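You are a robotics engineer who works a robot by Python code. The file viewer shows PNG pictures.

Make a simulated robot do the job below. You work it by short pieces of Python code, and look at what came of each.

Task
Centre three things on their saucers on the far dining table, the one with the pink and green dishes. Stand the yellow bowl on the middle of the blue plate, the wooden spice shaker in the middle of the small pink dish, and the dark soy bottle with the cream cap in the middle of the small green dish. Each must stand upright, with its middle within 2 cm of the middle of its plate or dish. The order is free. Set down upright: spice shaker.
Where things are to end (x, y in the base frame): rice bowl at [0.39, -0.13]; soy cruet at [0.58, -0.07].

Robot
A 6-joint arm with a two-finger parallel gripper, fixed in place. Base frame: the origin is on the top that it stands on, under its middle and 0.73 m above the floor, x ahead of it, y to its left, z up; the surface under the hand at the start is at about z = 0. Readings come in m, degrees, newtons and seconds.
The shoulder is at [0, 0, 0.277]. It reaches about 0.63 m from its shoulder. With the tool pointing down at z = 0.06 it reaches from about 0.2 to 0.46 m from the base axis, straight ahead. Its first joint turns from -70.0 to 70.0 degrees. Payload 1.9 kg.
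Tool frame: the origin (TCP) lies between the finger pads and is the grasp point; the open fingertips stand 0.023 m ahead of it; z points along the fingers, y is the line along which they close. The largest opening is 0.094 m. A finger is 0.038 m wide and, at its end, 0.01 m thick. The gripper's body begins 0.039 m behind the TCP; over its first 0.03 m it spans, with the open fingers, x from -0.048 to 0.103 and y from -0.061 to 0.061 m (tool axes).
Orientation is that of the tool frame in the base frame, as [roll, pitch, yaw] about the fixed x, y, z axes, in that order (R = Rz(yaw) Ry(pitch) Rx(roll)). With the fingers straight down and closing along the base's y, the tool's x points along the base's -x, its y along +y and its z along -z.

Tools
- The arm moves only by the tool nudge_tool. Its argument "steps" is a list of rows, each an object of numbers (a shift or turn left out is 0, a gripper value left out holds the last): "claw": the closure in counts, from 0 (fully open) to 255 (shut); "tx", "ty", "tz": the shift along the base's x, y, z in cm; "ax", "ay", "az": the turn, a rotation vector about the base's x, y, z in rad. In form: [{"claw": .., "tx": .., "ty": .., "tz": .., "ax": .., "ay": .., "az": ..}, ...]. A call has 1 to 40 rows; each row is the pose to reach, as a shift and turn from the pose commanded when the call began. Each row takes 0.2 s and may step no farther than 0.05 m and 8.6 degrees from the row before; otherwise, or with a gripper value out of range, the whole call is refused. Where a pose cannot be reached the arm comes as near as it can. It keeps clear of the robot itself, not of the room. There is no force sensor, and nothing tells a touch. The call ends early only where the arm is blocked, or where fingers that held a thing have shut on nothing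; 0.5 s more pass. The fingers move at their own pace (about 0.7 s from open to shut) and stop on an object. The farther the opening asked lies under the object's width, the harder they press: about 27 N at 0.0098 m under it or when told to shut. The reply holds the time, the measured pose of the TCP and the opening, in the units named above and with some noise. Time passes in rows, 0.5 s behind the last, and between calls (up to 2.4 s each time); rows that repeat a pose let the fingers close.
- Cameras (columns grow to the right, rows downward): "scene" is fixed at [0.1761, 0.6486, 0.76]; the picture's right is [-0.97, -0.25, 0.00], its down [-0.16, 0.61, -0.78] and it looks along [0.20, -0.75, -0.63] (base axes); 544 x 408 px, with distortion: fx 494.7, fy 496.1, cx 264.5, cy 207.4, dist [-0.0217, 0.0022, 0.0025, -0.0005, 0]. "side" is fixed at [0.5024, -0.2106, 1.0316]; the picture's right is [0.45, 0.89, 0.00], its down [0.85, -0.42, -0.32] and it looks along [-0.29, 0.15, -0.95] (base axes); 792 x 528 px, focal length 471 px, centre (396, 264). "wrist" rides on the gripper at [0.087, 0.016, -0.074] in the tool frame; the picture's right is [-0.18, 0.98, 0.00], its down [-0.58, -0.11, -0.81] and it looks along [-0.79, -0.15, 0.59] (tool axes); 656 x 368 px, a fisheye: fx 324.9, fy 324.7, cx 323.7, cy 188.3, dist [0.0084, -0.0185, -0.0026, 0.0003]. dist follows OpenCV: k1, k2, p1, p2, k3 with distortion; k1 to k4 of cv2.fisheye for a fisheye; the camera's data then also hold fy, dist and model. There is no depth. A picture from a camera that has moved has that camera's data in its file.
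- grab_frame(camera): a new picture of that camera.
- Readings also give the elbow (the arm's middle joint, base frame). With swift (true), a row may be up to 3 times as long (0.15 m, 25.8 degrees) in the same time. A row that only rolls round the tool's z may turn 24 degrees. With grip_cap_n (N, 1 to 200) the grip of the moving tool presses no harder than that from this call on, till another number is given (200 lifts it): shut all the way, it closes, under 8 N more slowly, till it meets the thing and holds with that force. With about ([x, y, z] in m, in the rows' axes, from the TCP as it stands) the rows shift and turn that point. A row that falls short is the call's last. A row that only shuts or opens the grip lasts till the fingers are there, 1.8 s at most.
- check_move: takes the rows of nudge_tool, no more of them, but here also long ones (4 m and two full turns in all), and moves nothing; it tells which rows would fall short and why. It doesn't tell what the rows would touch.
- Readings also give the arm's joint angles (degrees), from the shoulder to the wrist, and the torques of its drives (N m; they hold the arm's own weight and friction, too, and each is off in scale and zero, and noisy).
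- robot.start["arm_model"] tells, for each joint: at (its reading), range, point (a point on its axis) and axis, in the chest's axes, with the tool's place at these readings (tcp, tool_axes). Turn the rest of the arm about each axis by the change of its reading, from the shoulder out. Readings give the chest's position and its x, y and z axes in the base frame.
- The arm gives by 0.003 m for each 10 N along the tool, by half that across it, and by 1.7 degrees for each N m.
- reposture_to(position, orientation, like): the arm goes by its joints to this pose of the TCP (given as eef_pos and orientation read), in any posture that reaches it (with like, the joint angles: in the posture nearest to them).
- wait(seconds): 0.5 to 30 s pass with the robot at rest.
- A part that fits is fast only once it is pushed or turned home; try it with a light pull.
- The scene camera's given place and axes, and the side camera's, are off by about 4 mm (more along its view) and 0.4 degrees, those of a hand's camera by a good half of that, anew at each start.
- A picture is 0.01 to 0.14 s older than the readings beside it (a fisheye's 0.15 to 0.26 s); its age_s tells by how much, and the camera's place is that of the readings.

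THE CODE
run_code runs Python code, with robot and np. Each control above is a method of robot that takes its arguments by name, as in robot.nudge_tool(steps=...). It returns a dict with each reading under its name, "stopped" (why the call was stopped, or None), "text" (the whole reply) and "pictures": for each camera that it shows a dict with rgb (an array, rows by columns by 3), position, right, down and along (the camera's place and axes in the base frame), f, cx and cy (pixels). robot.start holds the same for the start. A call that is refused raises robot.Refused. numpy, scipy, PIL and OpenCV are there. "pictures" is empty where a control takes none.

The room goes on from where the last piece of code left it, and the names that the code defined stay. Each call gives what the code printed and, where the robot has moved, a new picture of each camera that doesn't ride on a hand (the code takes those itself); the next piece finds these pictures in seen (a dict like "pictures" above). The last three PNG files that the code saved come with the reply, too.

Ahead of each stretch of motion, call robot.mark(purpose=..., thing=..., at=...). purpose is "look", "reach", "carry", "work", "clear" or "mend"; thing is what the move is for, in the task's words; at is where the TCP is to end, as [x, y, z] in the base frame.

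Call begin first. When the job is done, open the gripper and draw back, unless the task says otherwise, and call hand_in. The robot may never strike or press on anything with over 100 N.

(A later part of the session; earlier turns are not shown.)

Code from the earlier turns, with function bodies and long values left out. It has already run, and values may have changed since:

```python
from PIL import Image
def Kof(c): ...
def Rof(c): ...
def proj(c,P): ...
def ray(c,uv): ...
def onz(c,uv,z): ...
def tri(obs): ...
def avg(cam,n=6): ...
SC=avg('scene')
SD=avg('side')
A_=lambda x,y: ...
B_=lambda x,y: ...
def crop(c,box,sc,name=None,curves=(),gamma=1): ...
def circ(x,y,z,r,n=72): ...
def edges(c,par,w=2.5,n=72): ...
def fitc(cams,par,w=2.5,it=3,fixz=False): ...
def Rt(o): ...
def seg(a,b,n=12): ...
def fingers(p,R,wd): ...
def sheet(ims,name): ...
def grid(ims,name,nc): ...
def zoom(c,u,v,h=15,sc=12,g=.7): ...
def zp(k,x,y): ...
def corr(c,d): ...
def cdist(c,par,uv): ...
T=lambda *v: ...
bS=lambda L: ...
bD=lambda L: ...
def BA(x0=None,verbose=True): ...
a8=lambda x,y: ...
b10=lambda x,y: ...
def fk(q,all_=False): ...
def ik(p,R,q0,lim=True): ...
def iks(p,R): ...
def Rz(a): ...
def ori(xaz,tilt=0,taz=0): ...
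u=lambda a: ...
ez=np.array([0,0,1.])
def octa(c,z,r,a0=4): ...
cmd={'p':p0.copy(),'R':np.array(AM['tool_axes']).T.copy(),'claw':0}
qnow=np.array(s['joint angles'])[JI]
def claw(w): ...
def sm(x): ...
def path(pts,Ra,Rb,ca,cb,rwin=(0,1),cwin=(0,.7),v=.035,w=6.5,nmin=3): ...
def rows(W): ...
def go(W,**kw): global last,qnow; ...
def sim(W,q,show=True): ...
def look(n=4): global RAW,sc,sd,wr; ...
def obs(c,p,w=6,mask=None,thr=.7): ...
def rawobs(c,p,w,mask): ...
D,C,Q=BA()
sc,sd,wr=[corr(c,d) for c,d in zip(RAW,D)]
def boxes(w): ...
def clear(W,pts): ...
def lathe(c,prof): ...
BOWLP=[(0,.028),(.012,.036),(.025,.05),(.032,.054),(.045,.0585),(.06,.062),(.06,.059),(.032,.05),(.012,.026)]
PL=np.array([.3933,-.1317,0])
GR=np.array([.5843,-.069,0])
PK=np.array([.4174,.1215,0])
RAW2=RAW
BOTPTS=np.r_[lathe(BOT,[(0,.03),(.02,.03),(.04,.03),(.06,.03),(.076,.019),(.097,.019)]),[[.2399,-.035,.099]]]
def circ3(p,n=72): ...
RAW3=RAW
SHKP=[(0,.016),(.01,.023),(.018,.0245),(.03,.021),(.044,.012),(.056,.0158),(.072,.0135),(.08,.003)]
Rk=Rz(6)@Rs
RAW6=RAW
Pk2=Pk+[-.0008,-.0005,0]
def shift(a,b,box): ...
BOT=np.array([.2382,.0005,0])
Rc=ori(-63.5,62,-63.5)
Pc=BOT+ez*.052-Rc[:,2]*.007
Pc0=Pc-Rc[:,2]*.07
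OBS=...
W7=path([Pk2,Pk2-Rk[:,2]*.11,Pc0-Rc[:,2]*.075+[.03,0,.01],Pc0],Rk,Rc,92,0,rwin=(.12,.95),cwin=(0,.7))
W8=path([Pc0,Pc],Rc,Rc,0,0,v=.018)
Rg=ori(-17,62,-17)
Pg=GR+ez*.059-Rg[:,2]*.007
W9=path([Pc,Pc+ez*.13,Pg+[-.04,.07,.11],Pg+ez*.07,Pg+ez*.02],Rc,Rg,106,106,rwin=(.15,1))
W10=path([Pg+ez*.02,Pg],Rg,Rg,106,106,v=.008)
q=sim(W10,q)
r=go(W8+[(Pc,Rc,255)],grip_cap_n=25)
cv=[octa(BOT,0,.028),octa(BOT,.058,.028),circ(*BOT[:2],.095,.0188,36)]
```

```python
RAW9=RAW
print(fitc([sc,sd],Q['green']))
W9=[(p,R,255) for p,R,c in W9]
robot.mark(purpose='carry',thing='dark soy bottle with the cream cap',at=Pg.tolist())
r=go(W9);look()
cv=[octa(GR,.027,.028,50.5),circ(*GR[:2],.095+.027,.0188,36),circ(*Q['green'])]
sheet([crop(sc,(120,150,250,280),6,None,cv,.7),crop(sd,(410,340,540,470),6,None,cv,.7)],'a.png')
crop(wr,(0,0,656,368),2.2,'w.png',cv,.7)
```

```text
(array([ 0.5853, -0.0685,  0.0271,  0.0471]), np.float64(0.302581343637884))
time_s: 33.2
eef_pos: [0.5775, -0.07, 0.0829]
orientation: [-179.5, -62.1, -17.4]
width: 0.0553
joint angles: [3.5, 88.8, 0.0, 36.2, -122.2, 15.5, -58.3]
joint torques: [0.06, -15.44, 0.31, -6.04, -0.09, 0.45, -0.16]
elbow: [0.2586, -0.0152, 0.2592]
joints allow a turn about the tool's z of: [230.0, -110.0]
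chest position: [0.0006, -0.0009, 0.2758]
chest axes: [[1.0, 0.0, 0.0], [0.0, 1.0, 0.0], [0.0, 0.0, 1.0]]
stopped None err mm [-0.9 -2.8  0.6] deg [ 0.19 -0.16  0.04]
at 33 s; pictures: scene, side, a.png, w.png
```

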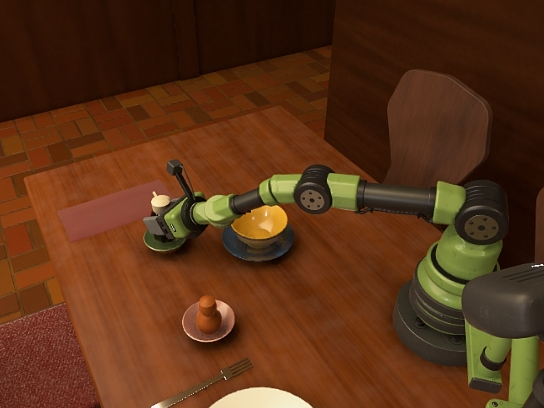

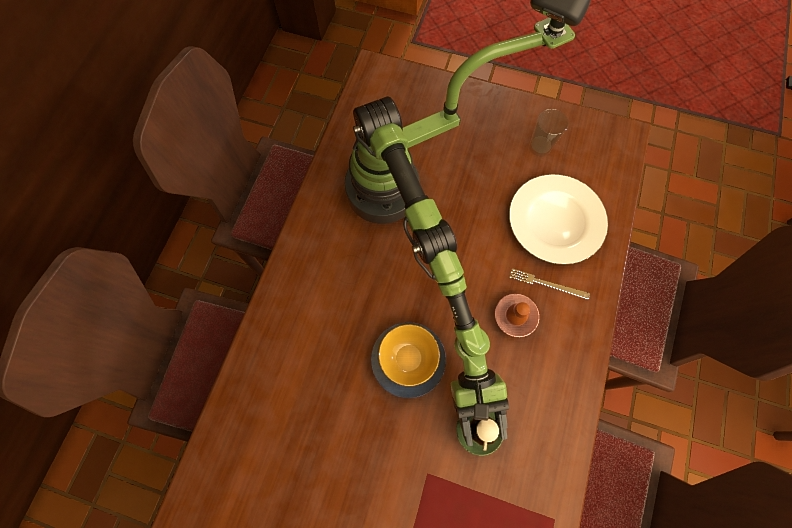

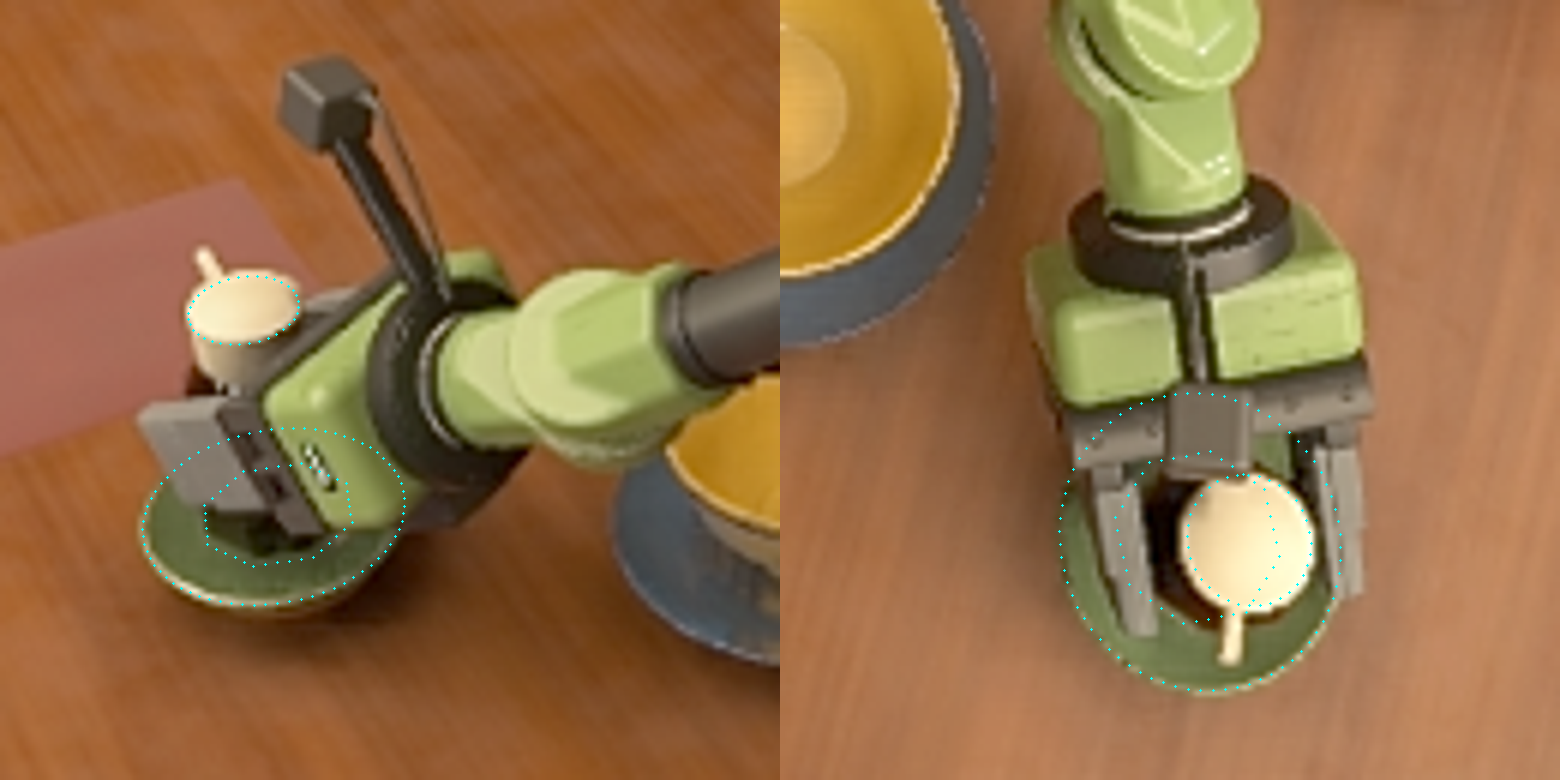

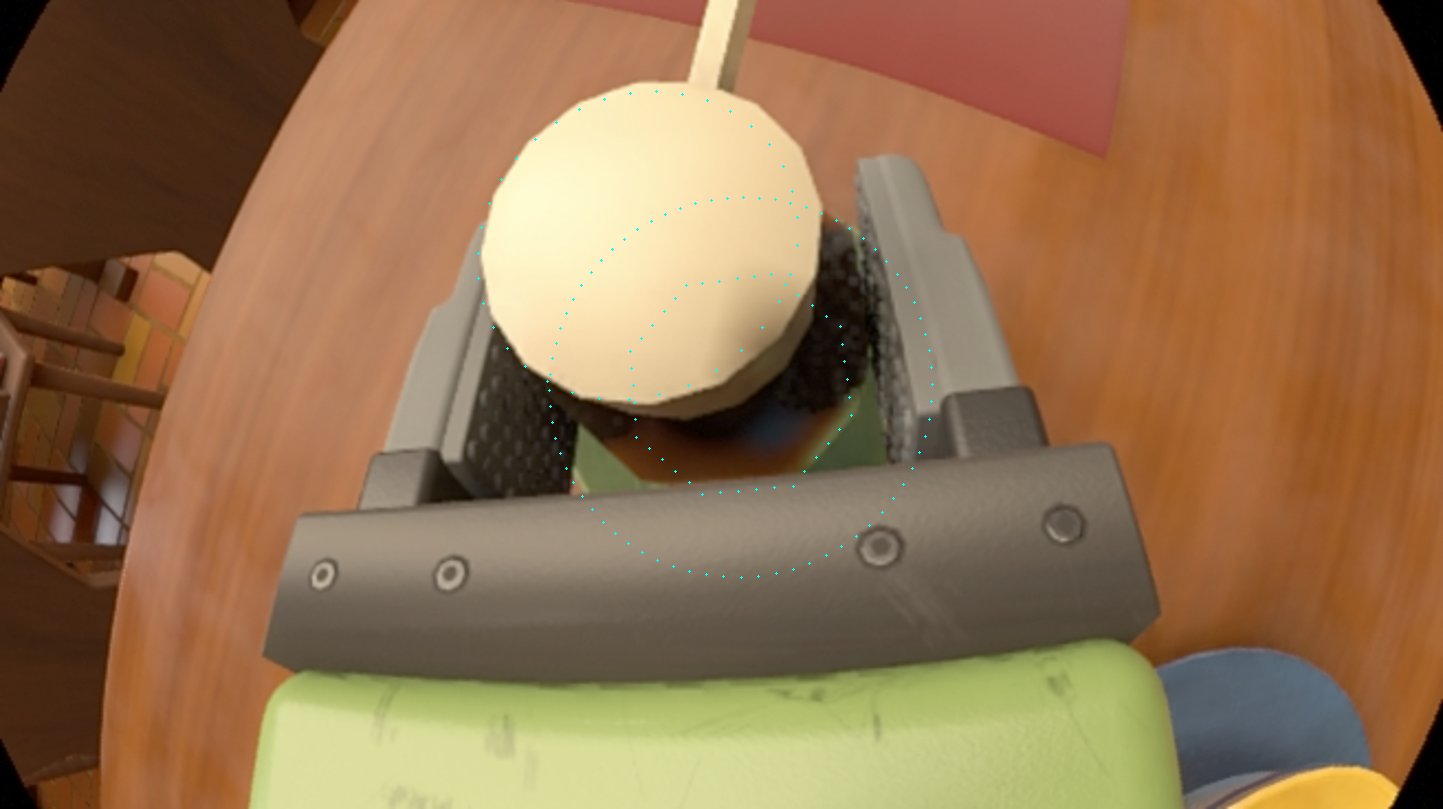

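```python
RAW10=RAW
print('cap',tri([(sc,(120+243/6-.5,150+309/6-.5)),(sd,(410+(1248-780)/6-.5,340+542/6-.5))]))
Pg2=Pg+[.0008,.0012,.0015]
r=go(path([cmd['p'],Pg2],Rg,Rg,255,255,v=.006));look()
cv=[octa(GR,.009,.028,50.5),circ(*GR[:2],.095+.009,.0188,36),circ(*Q['green'])]
sheet([crop(sc,(120,150,250,280),6,None,cv,.7),crop(sd,(410,340,540,470),6,None,cv,.7)],'a.png')
```

```text
cap (array([ 0.5847, -0.0695,  0.122 ]), [array([0.0505, 0.0158]), array([0.0467, 0.0196])])
time_s: 34.5
eef_pos: [0.5791, -0.0679, 0.0648]
orientation: [-179.3, -62.1, -17.7]
width: 0.0553
joint angles: [3.2, 94.5, 0.0, 28.2, -112.5, 14.6, -67.6]
joint torques: [-0.21, -12.39, 0.26, -4.65, -0.17, -0.02, -0.06]
elbow: [0.2551, -0.0147, 0.2319]
joints allow a turn about the tool's z of: [250.0, -100.0]
chest position: [0.0006, -0.0009, 0.2758]
chest axes: [[1.0, 0.0, 0.0], [0.0, 1.0, 0.0], [0.0, 0.0, 1.0]]
stopped None err mm [-0.1 -1.9  1. ] deg [ 0.28 -0.19 -0.08]
at 35 s; pictures: scene, side, a.png
```

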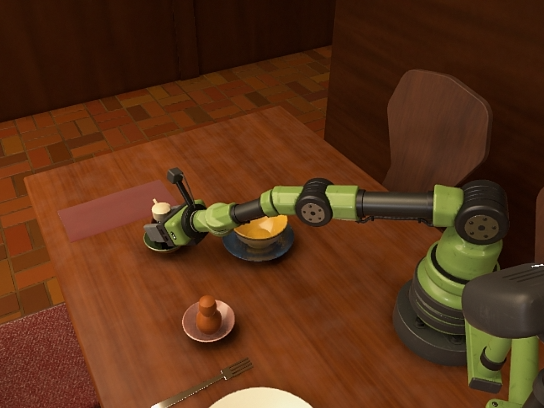

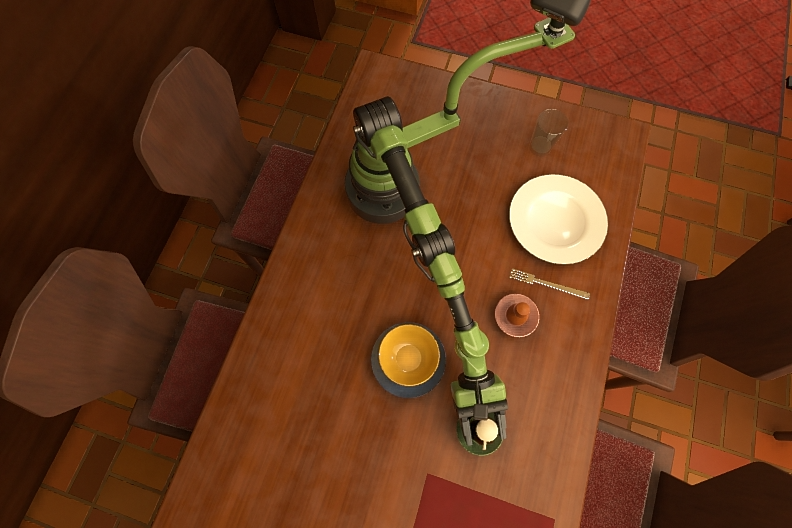

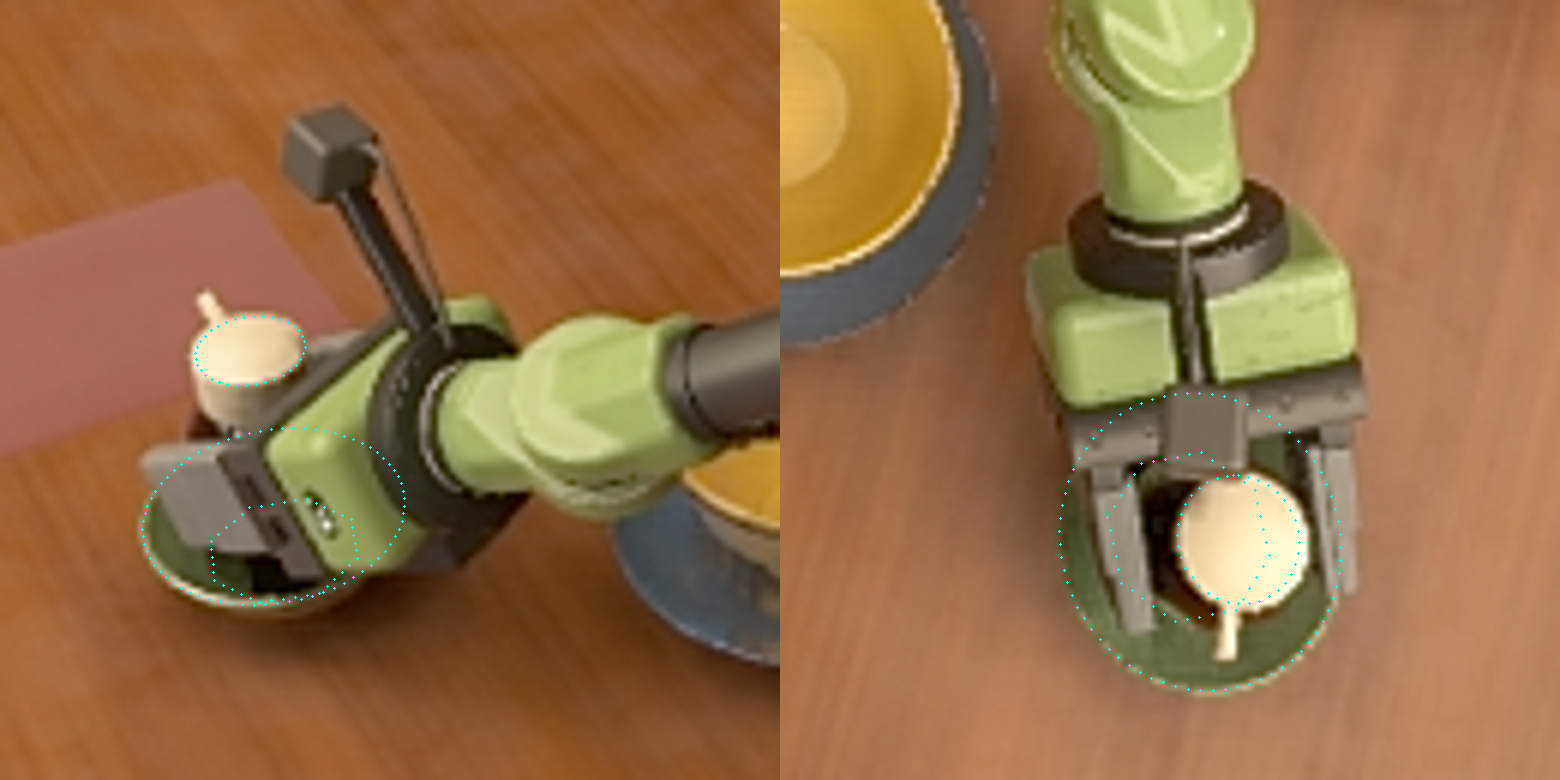

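```python
Pe=Pg2-Rg[:,2]*.11+ez*.06
W=path([Pg2,Pg2-Rg[:,2]*.07,Pe],Rg,Rg,0,0,v=.028)
OBS['bot']=lathe(GR+ez*.009,[(0,.03),(.02,.03),(.04,.03),(.06,.03),(.076,.02),(.097,.02)])
cl={k:clear(W,v) for k,v in OBS.items()};print(cl);sim(W,qnow)
ck=robot.check_move(steps=rows(W))['text'];print(ck)
assert 'every row is in reach' in ck and min(v.min() for v in cl.values())>7
robot.mark(purpose='clear',thing='dark soy bottle with the cream cap',at=Pe.tolist())
r=go([(Pg2,Rg,80),(Pg2,Rg,0)]+W);look()
sheet([crop(sc,(125,180,305,355),5,None,(),.7),crop(sd,(360,280,550,470),4,None,(),.7)],'a.png')
crop(wr,(0,0,656,368),2.2,'w.png',(),.7)
```

```text
{'shk': array([ 90.,  91.,  91.,  90.,  97., 108., 117., 120.]), 'pink': array([ 93.,  94.,  98., 105., 115., 129., 142., 147.]), 'bowl': array([24., 26., 30., 39., 57., 71., 82., 87.]), 'green': array([ 12.,  22.,  40.,  61.,  85., 109., 127., 133.]), 'bot': array([13., 16., 25., 39., 56., 74., 88., 92.])}
 n 8 err 0.0 end [  -1.   53.   96. -160.   38.  -27.] maxstep [ 1.  8. 16. 20.  7. 18.] q3 28.0 96.0 q4 -161.0 q5min 15.0
every row is in reach
time_s: 37.4
eef_pos: [0.4859, -0.0384, 0.1757]
orientation: [179.8, -62.0, -16.8]
width: 0.0942
joint angles: [-0.7, 52.6, 0.0, 96.2, -160.6, 38.5, -26.7]
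joint torques: [-0.27, -12.45, 0.29, -3.62, -0.02, 0.57, -0.13]
elbow: [0.2185, 0.0009, 0.415]
joints allow a turn about the tool's z of: [200.0, -140.0]
chest position: [0.0006, -0.0009, 0.2758]
chest axes: [[1.0, 0.0, 0.0], [0.0, 1.0, 0.0], [0.0, 0.0, 1.0]]
stopped None err mm [-0.4 -0.8  0.3] deg [-0.09  0.03  0.02]
at 37 s; pictures: scene, side, a.png, w.png
```

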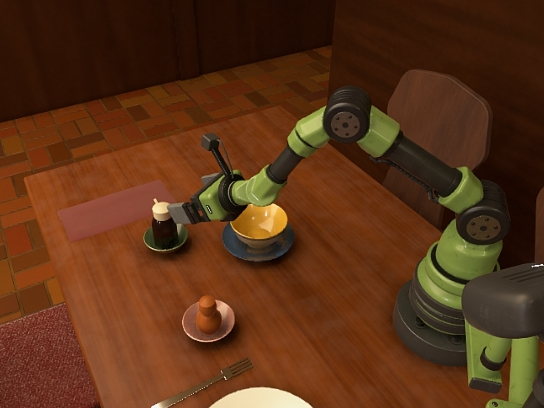

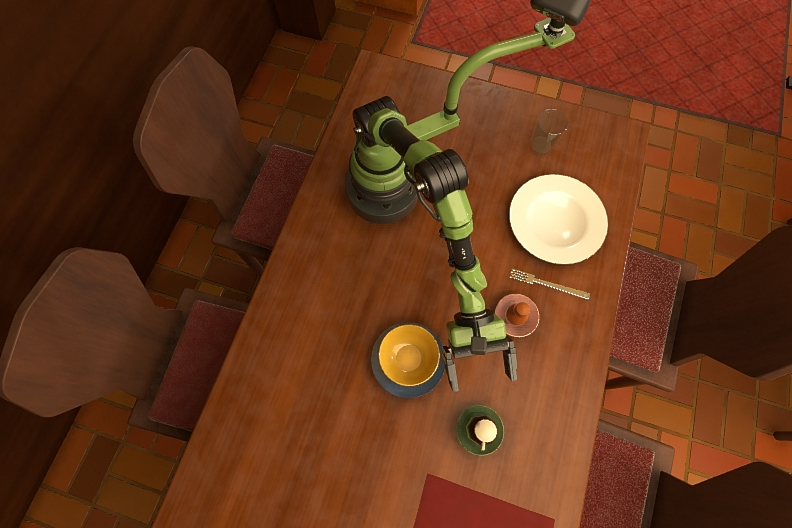

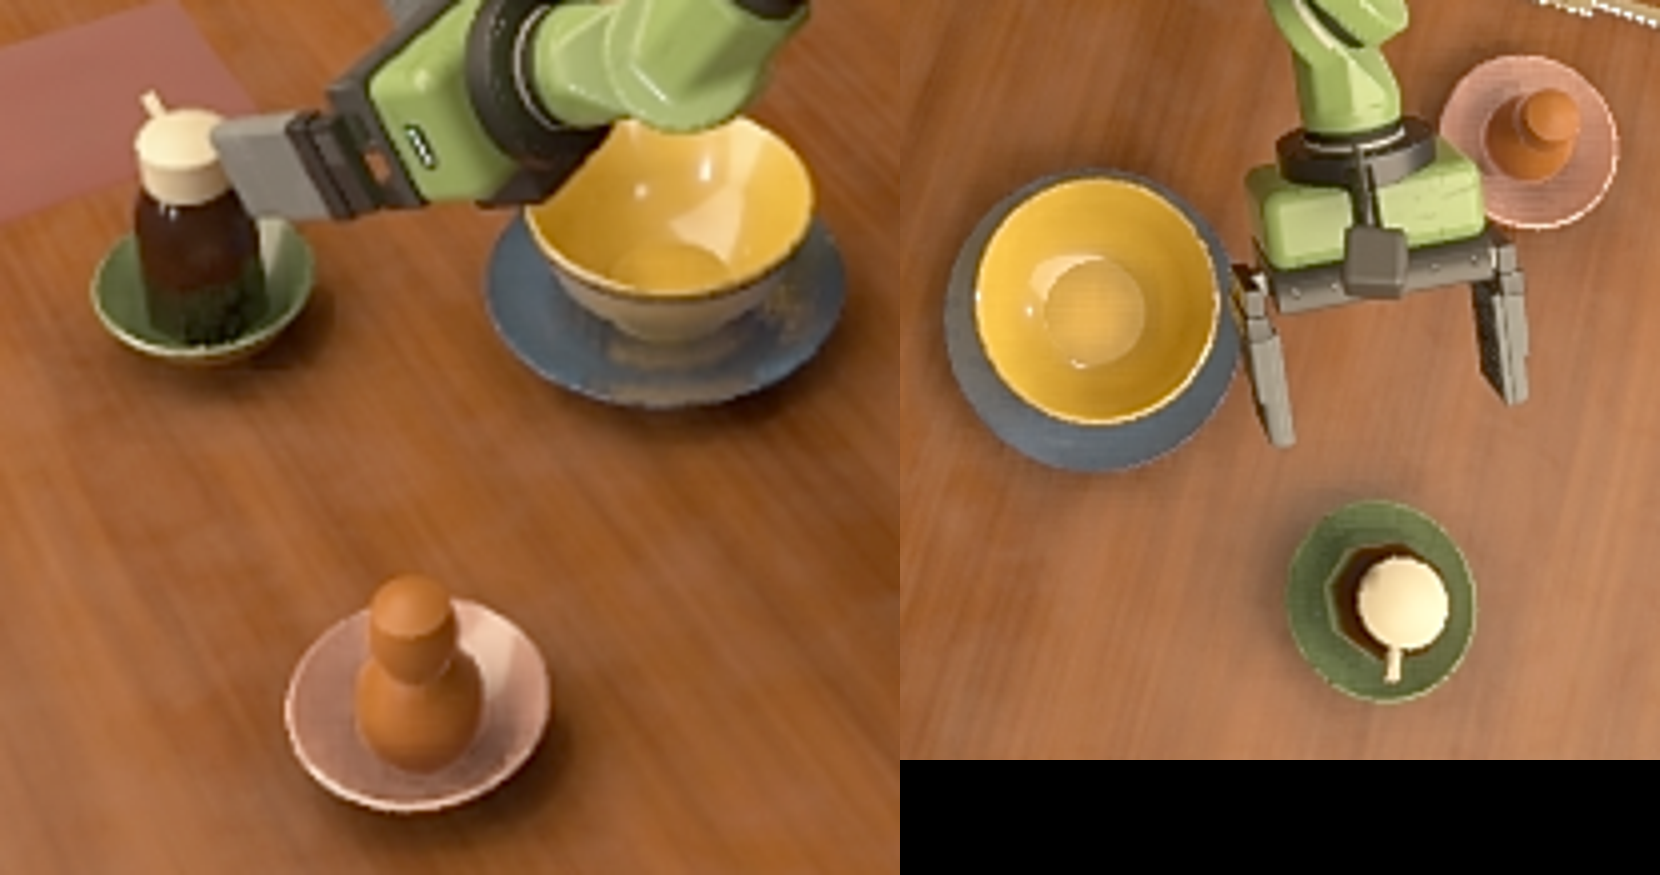

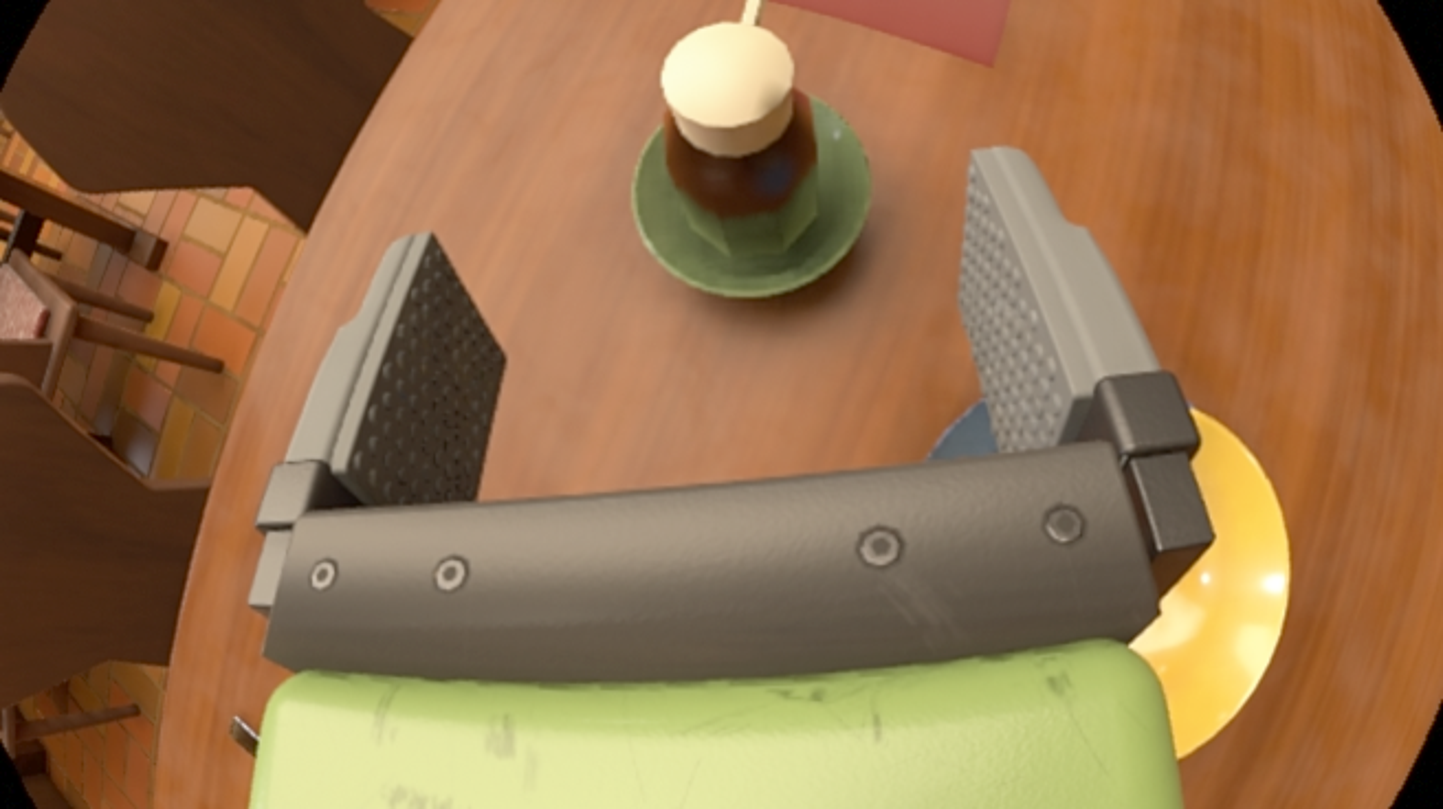

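```python
a5=lambda x,y:(125+x/5-.5,180+y/5-.5);b4=lambda x,y:(360+(x-900)/4-.5,280+y/4-.5)
cap=tri([(sc,a5(182,140)),(sd,b4(1403,603)),(wr,(728/2.2-.5,75/2.2-.5))]);print('cap',cap)
shk=tri([(sc,a5(411,610)),(sd,b4(1551,115))]);print('shaker',shk)
bw=fitc([sc,sd],[*PL[:2],.066,.062])[0];print('bowl',bw)
for n,p in [('plate',bw),('pink',shk[0]),('green',cap[0])]:
    f=fitc([sc,sd],Q[n],w=1.8)[0];print(n,f,'start',Q[n],'offset mm',round(1000*np.linalg.norm(f[:2]-p[:2]),1))
d1=np.abs(RAW[0]['rgb'].astype(int)-SC['rgb']).clip(0,85).astype(np.uint8)*3;d2=np.abs(RAW[1]['rgb'].astype(int)-SD['rgb']).clip(0,85).astype(np.uint8)*3
sheet([Image.fromarray(d1),Image.fromarray(d2)],'a.png')
crop(wr,(270,0,420,150),6,'w.png',[octa(np.r_[Q['green'][:2],0],.009,.029,50.5),circ(*Q['green'][:2],.104,.0192,36),circ(*Q['green'])],.7)
```

```text
cap (array([ 0.5857, -0.0708,  0.104 ]), [array([ 0.1116, -0.2227]), array([0.1943, 0.3028]), array([-0.1293,  1.1182])])
shaker (array([0.4158, 0.1222, 0.0793]), [array([ 0.1015, -0.0035]), array([0.0732, 0.0396])])
bowl [ 0.3919 -0.13    0.0663  0.062 ]
plate [ 0.3938 -0.1318  0.0168  0.0795] start [ 0.3939 -0.1315  0.0177  0.0795] offset mm 2.6
pink [0.4177 0.1218 0.0283 0.0483] start [0.4178 0.1219 0.0281 0.0481] offset mm 2.0
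green [ 0.5851 -0.0688  0.0294  0.0461] start [ 0.5854 -0.0686  0.0272  0.0471] offset mm 2.1
at 37 s; pictures: a.png, w.png
```

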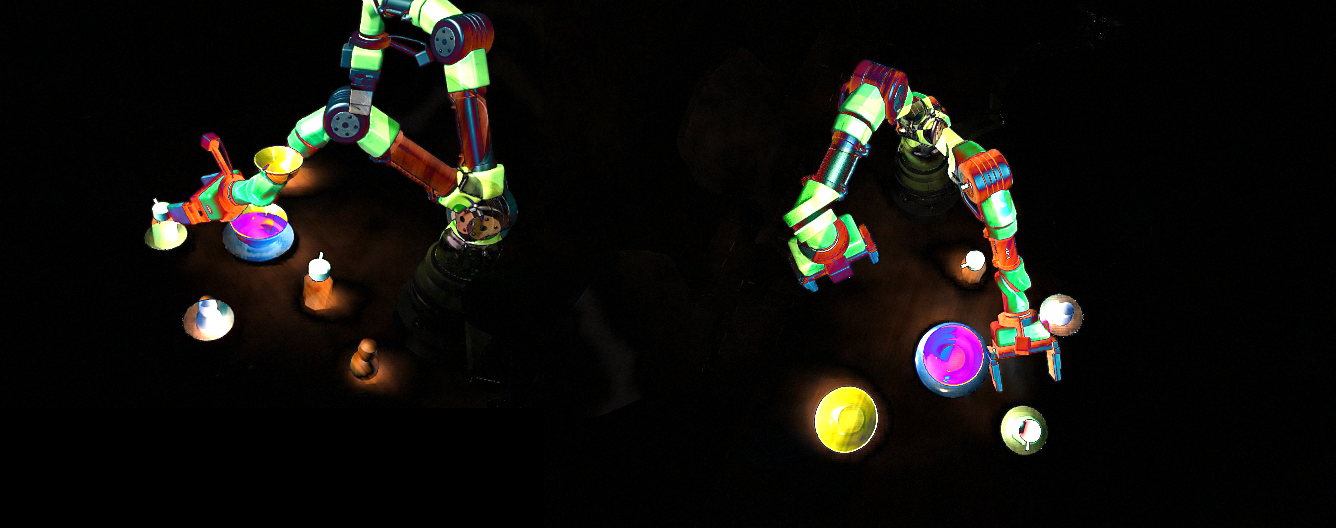

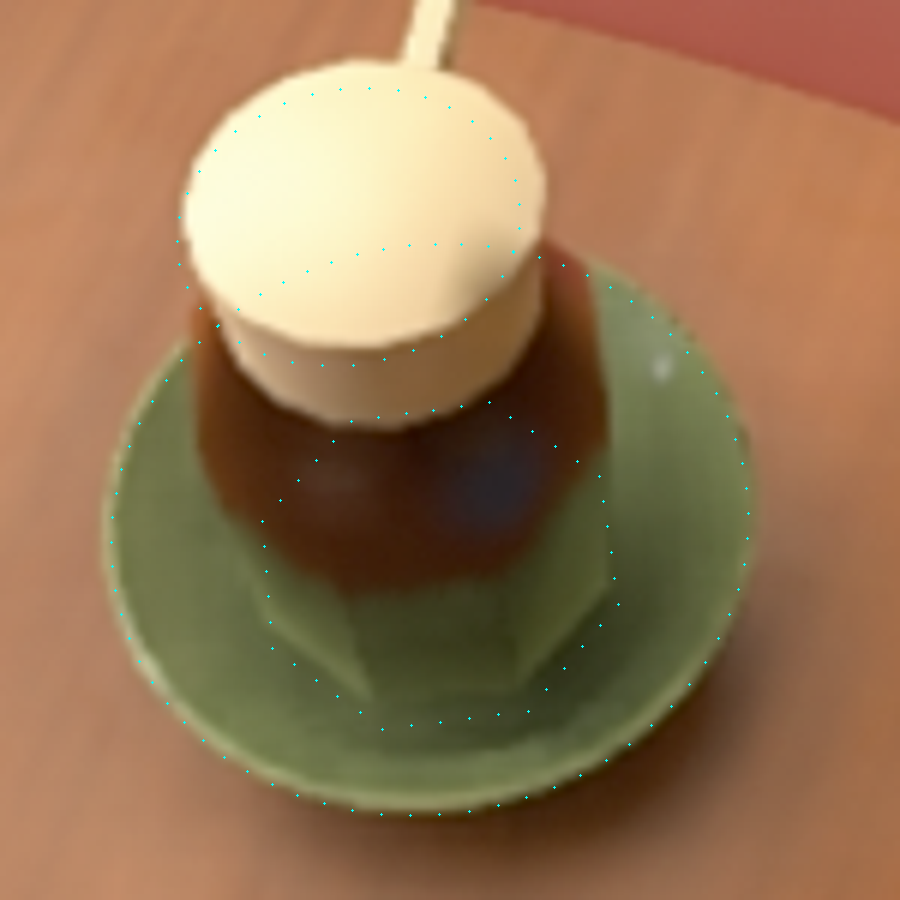

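Request:
hand_in()

```text
Handed in.
```

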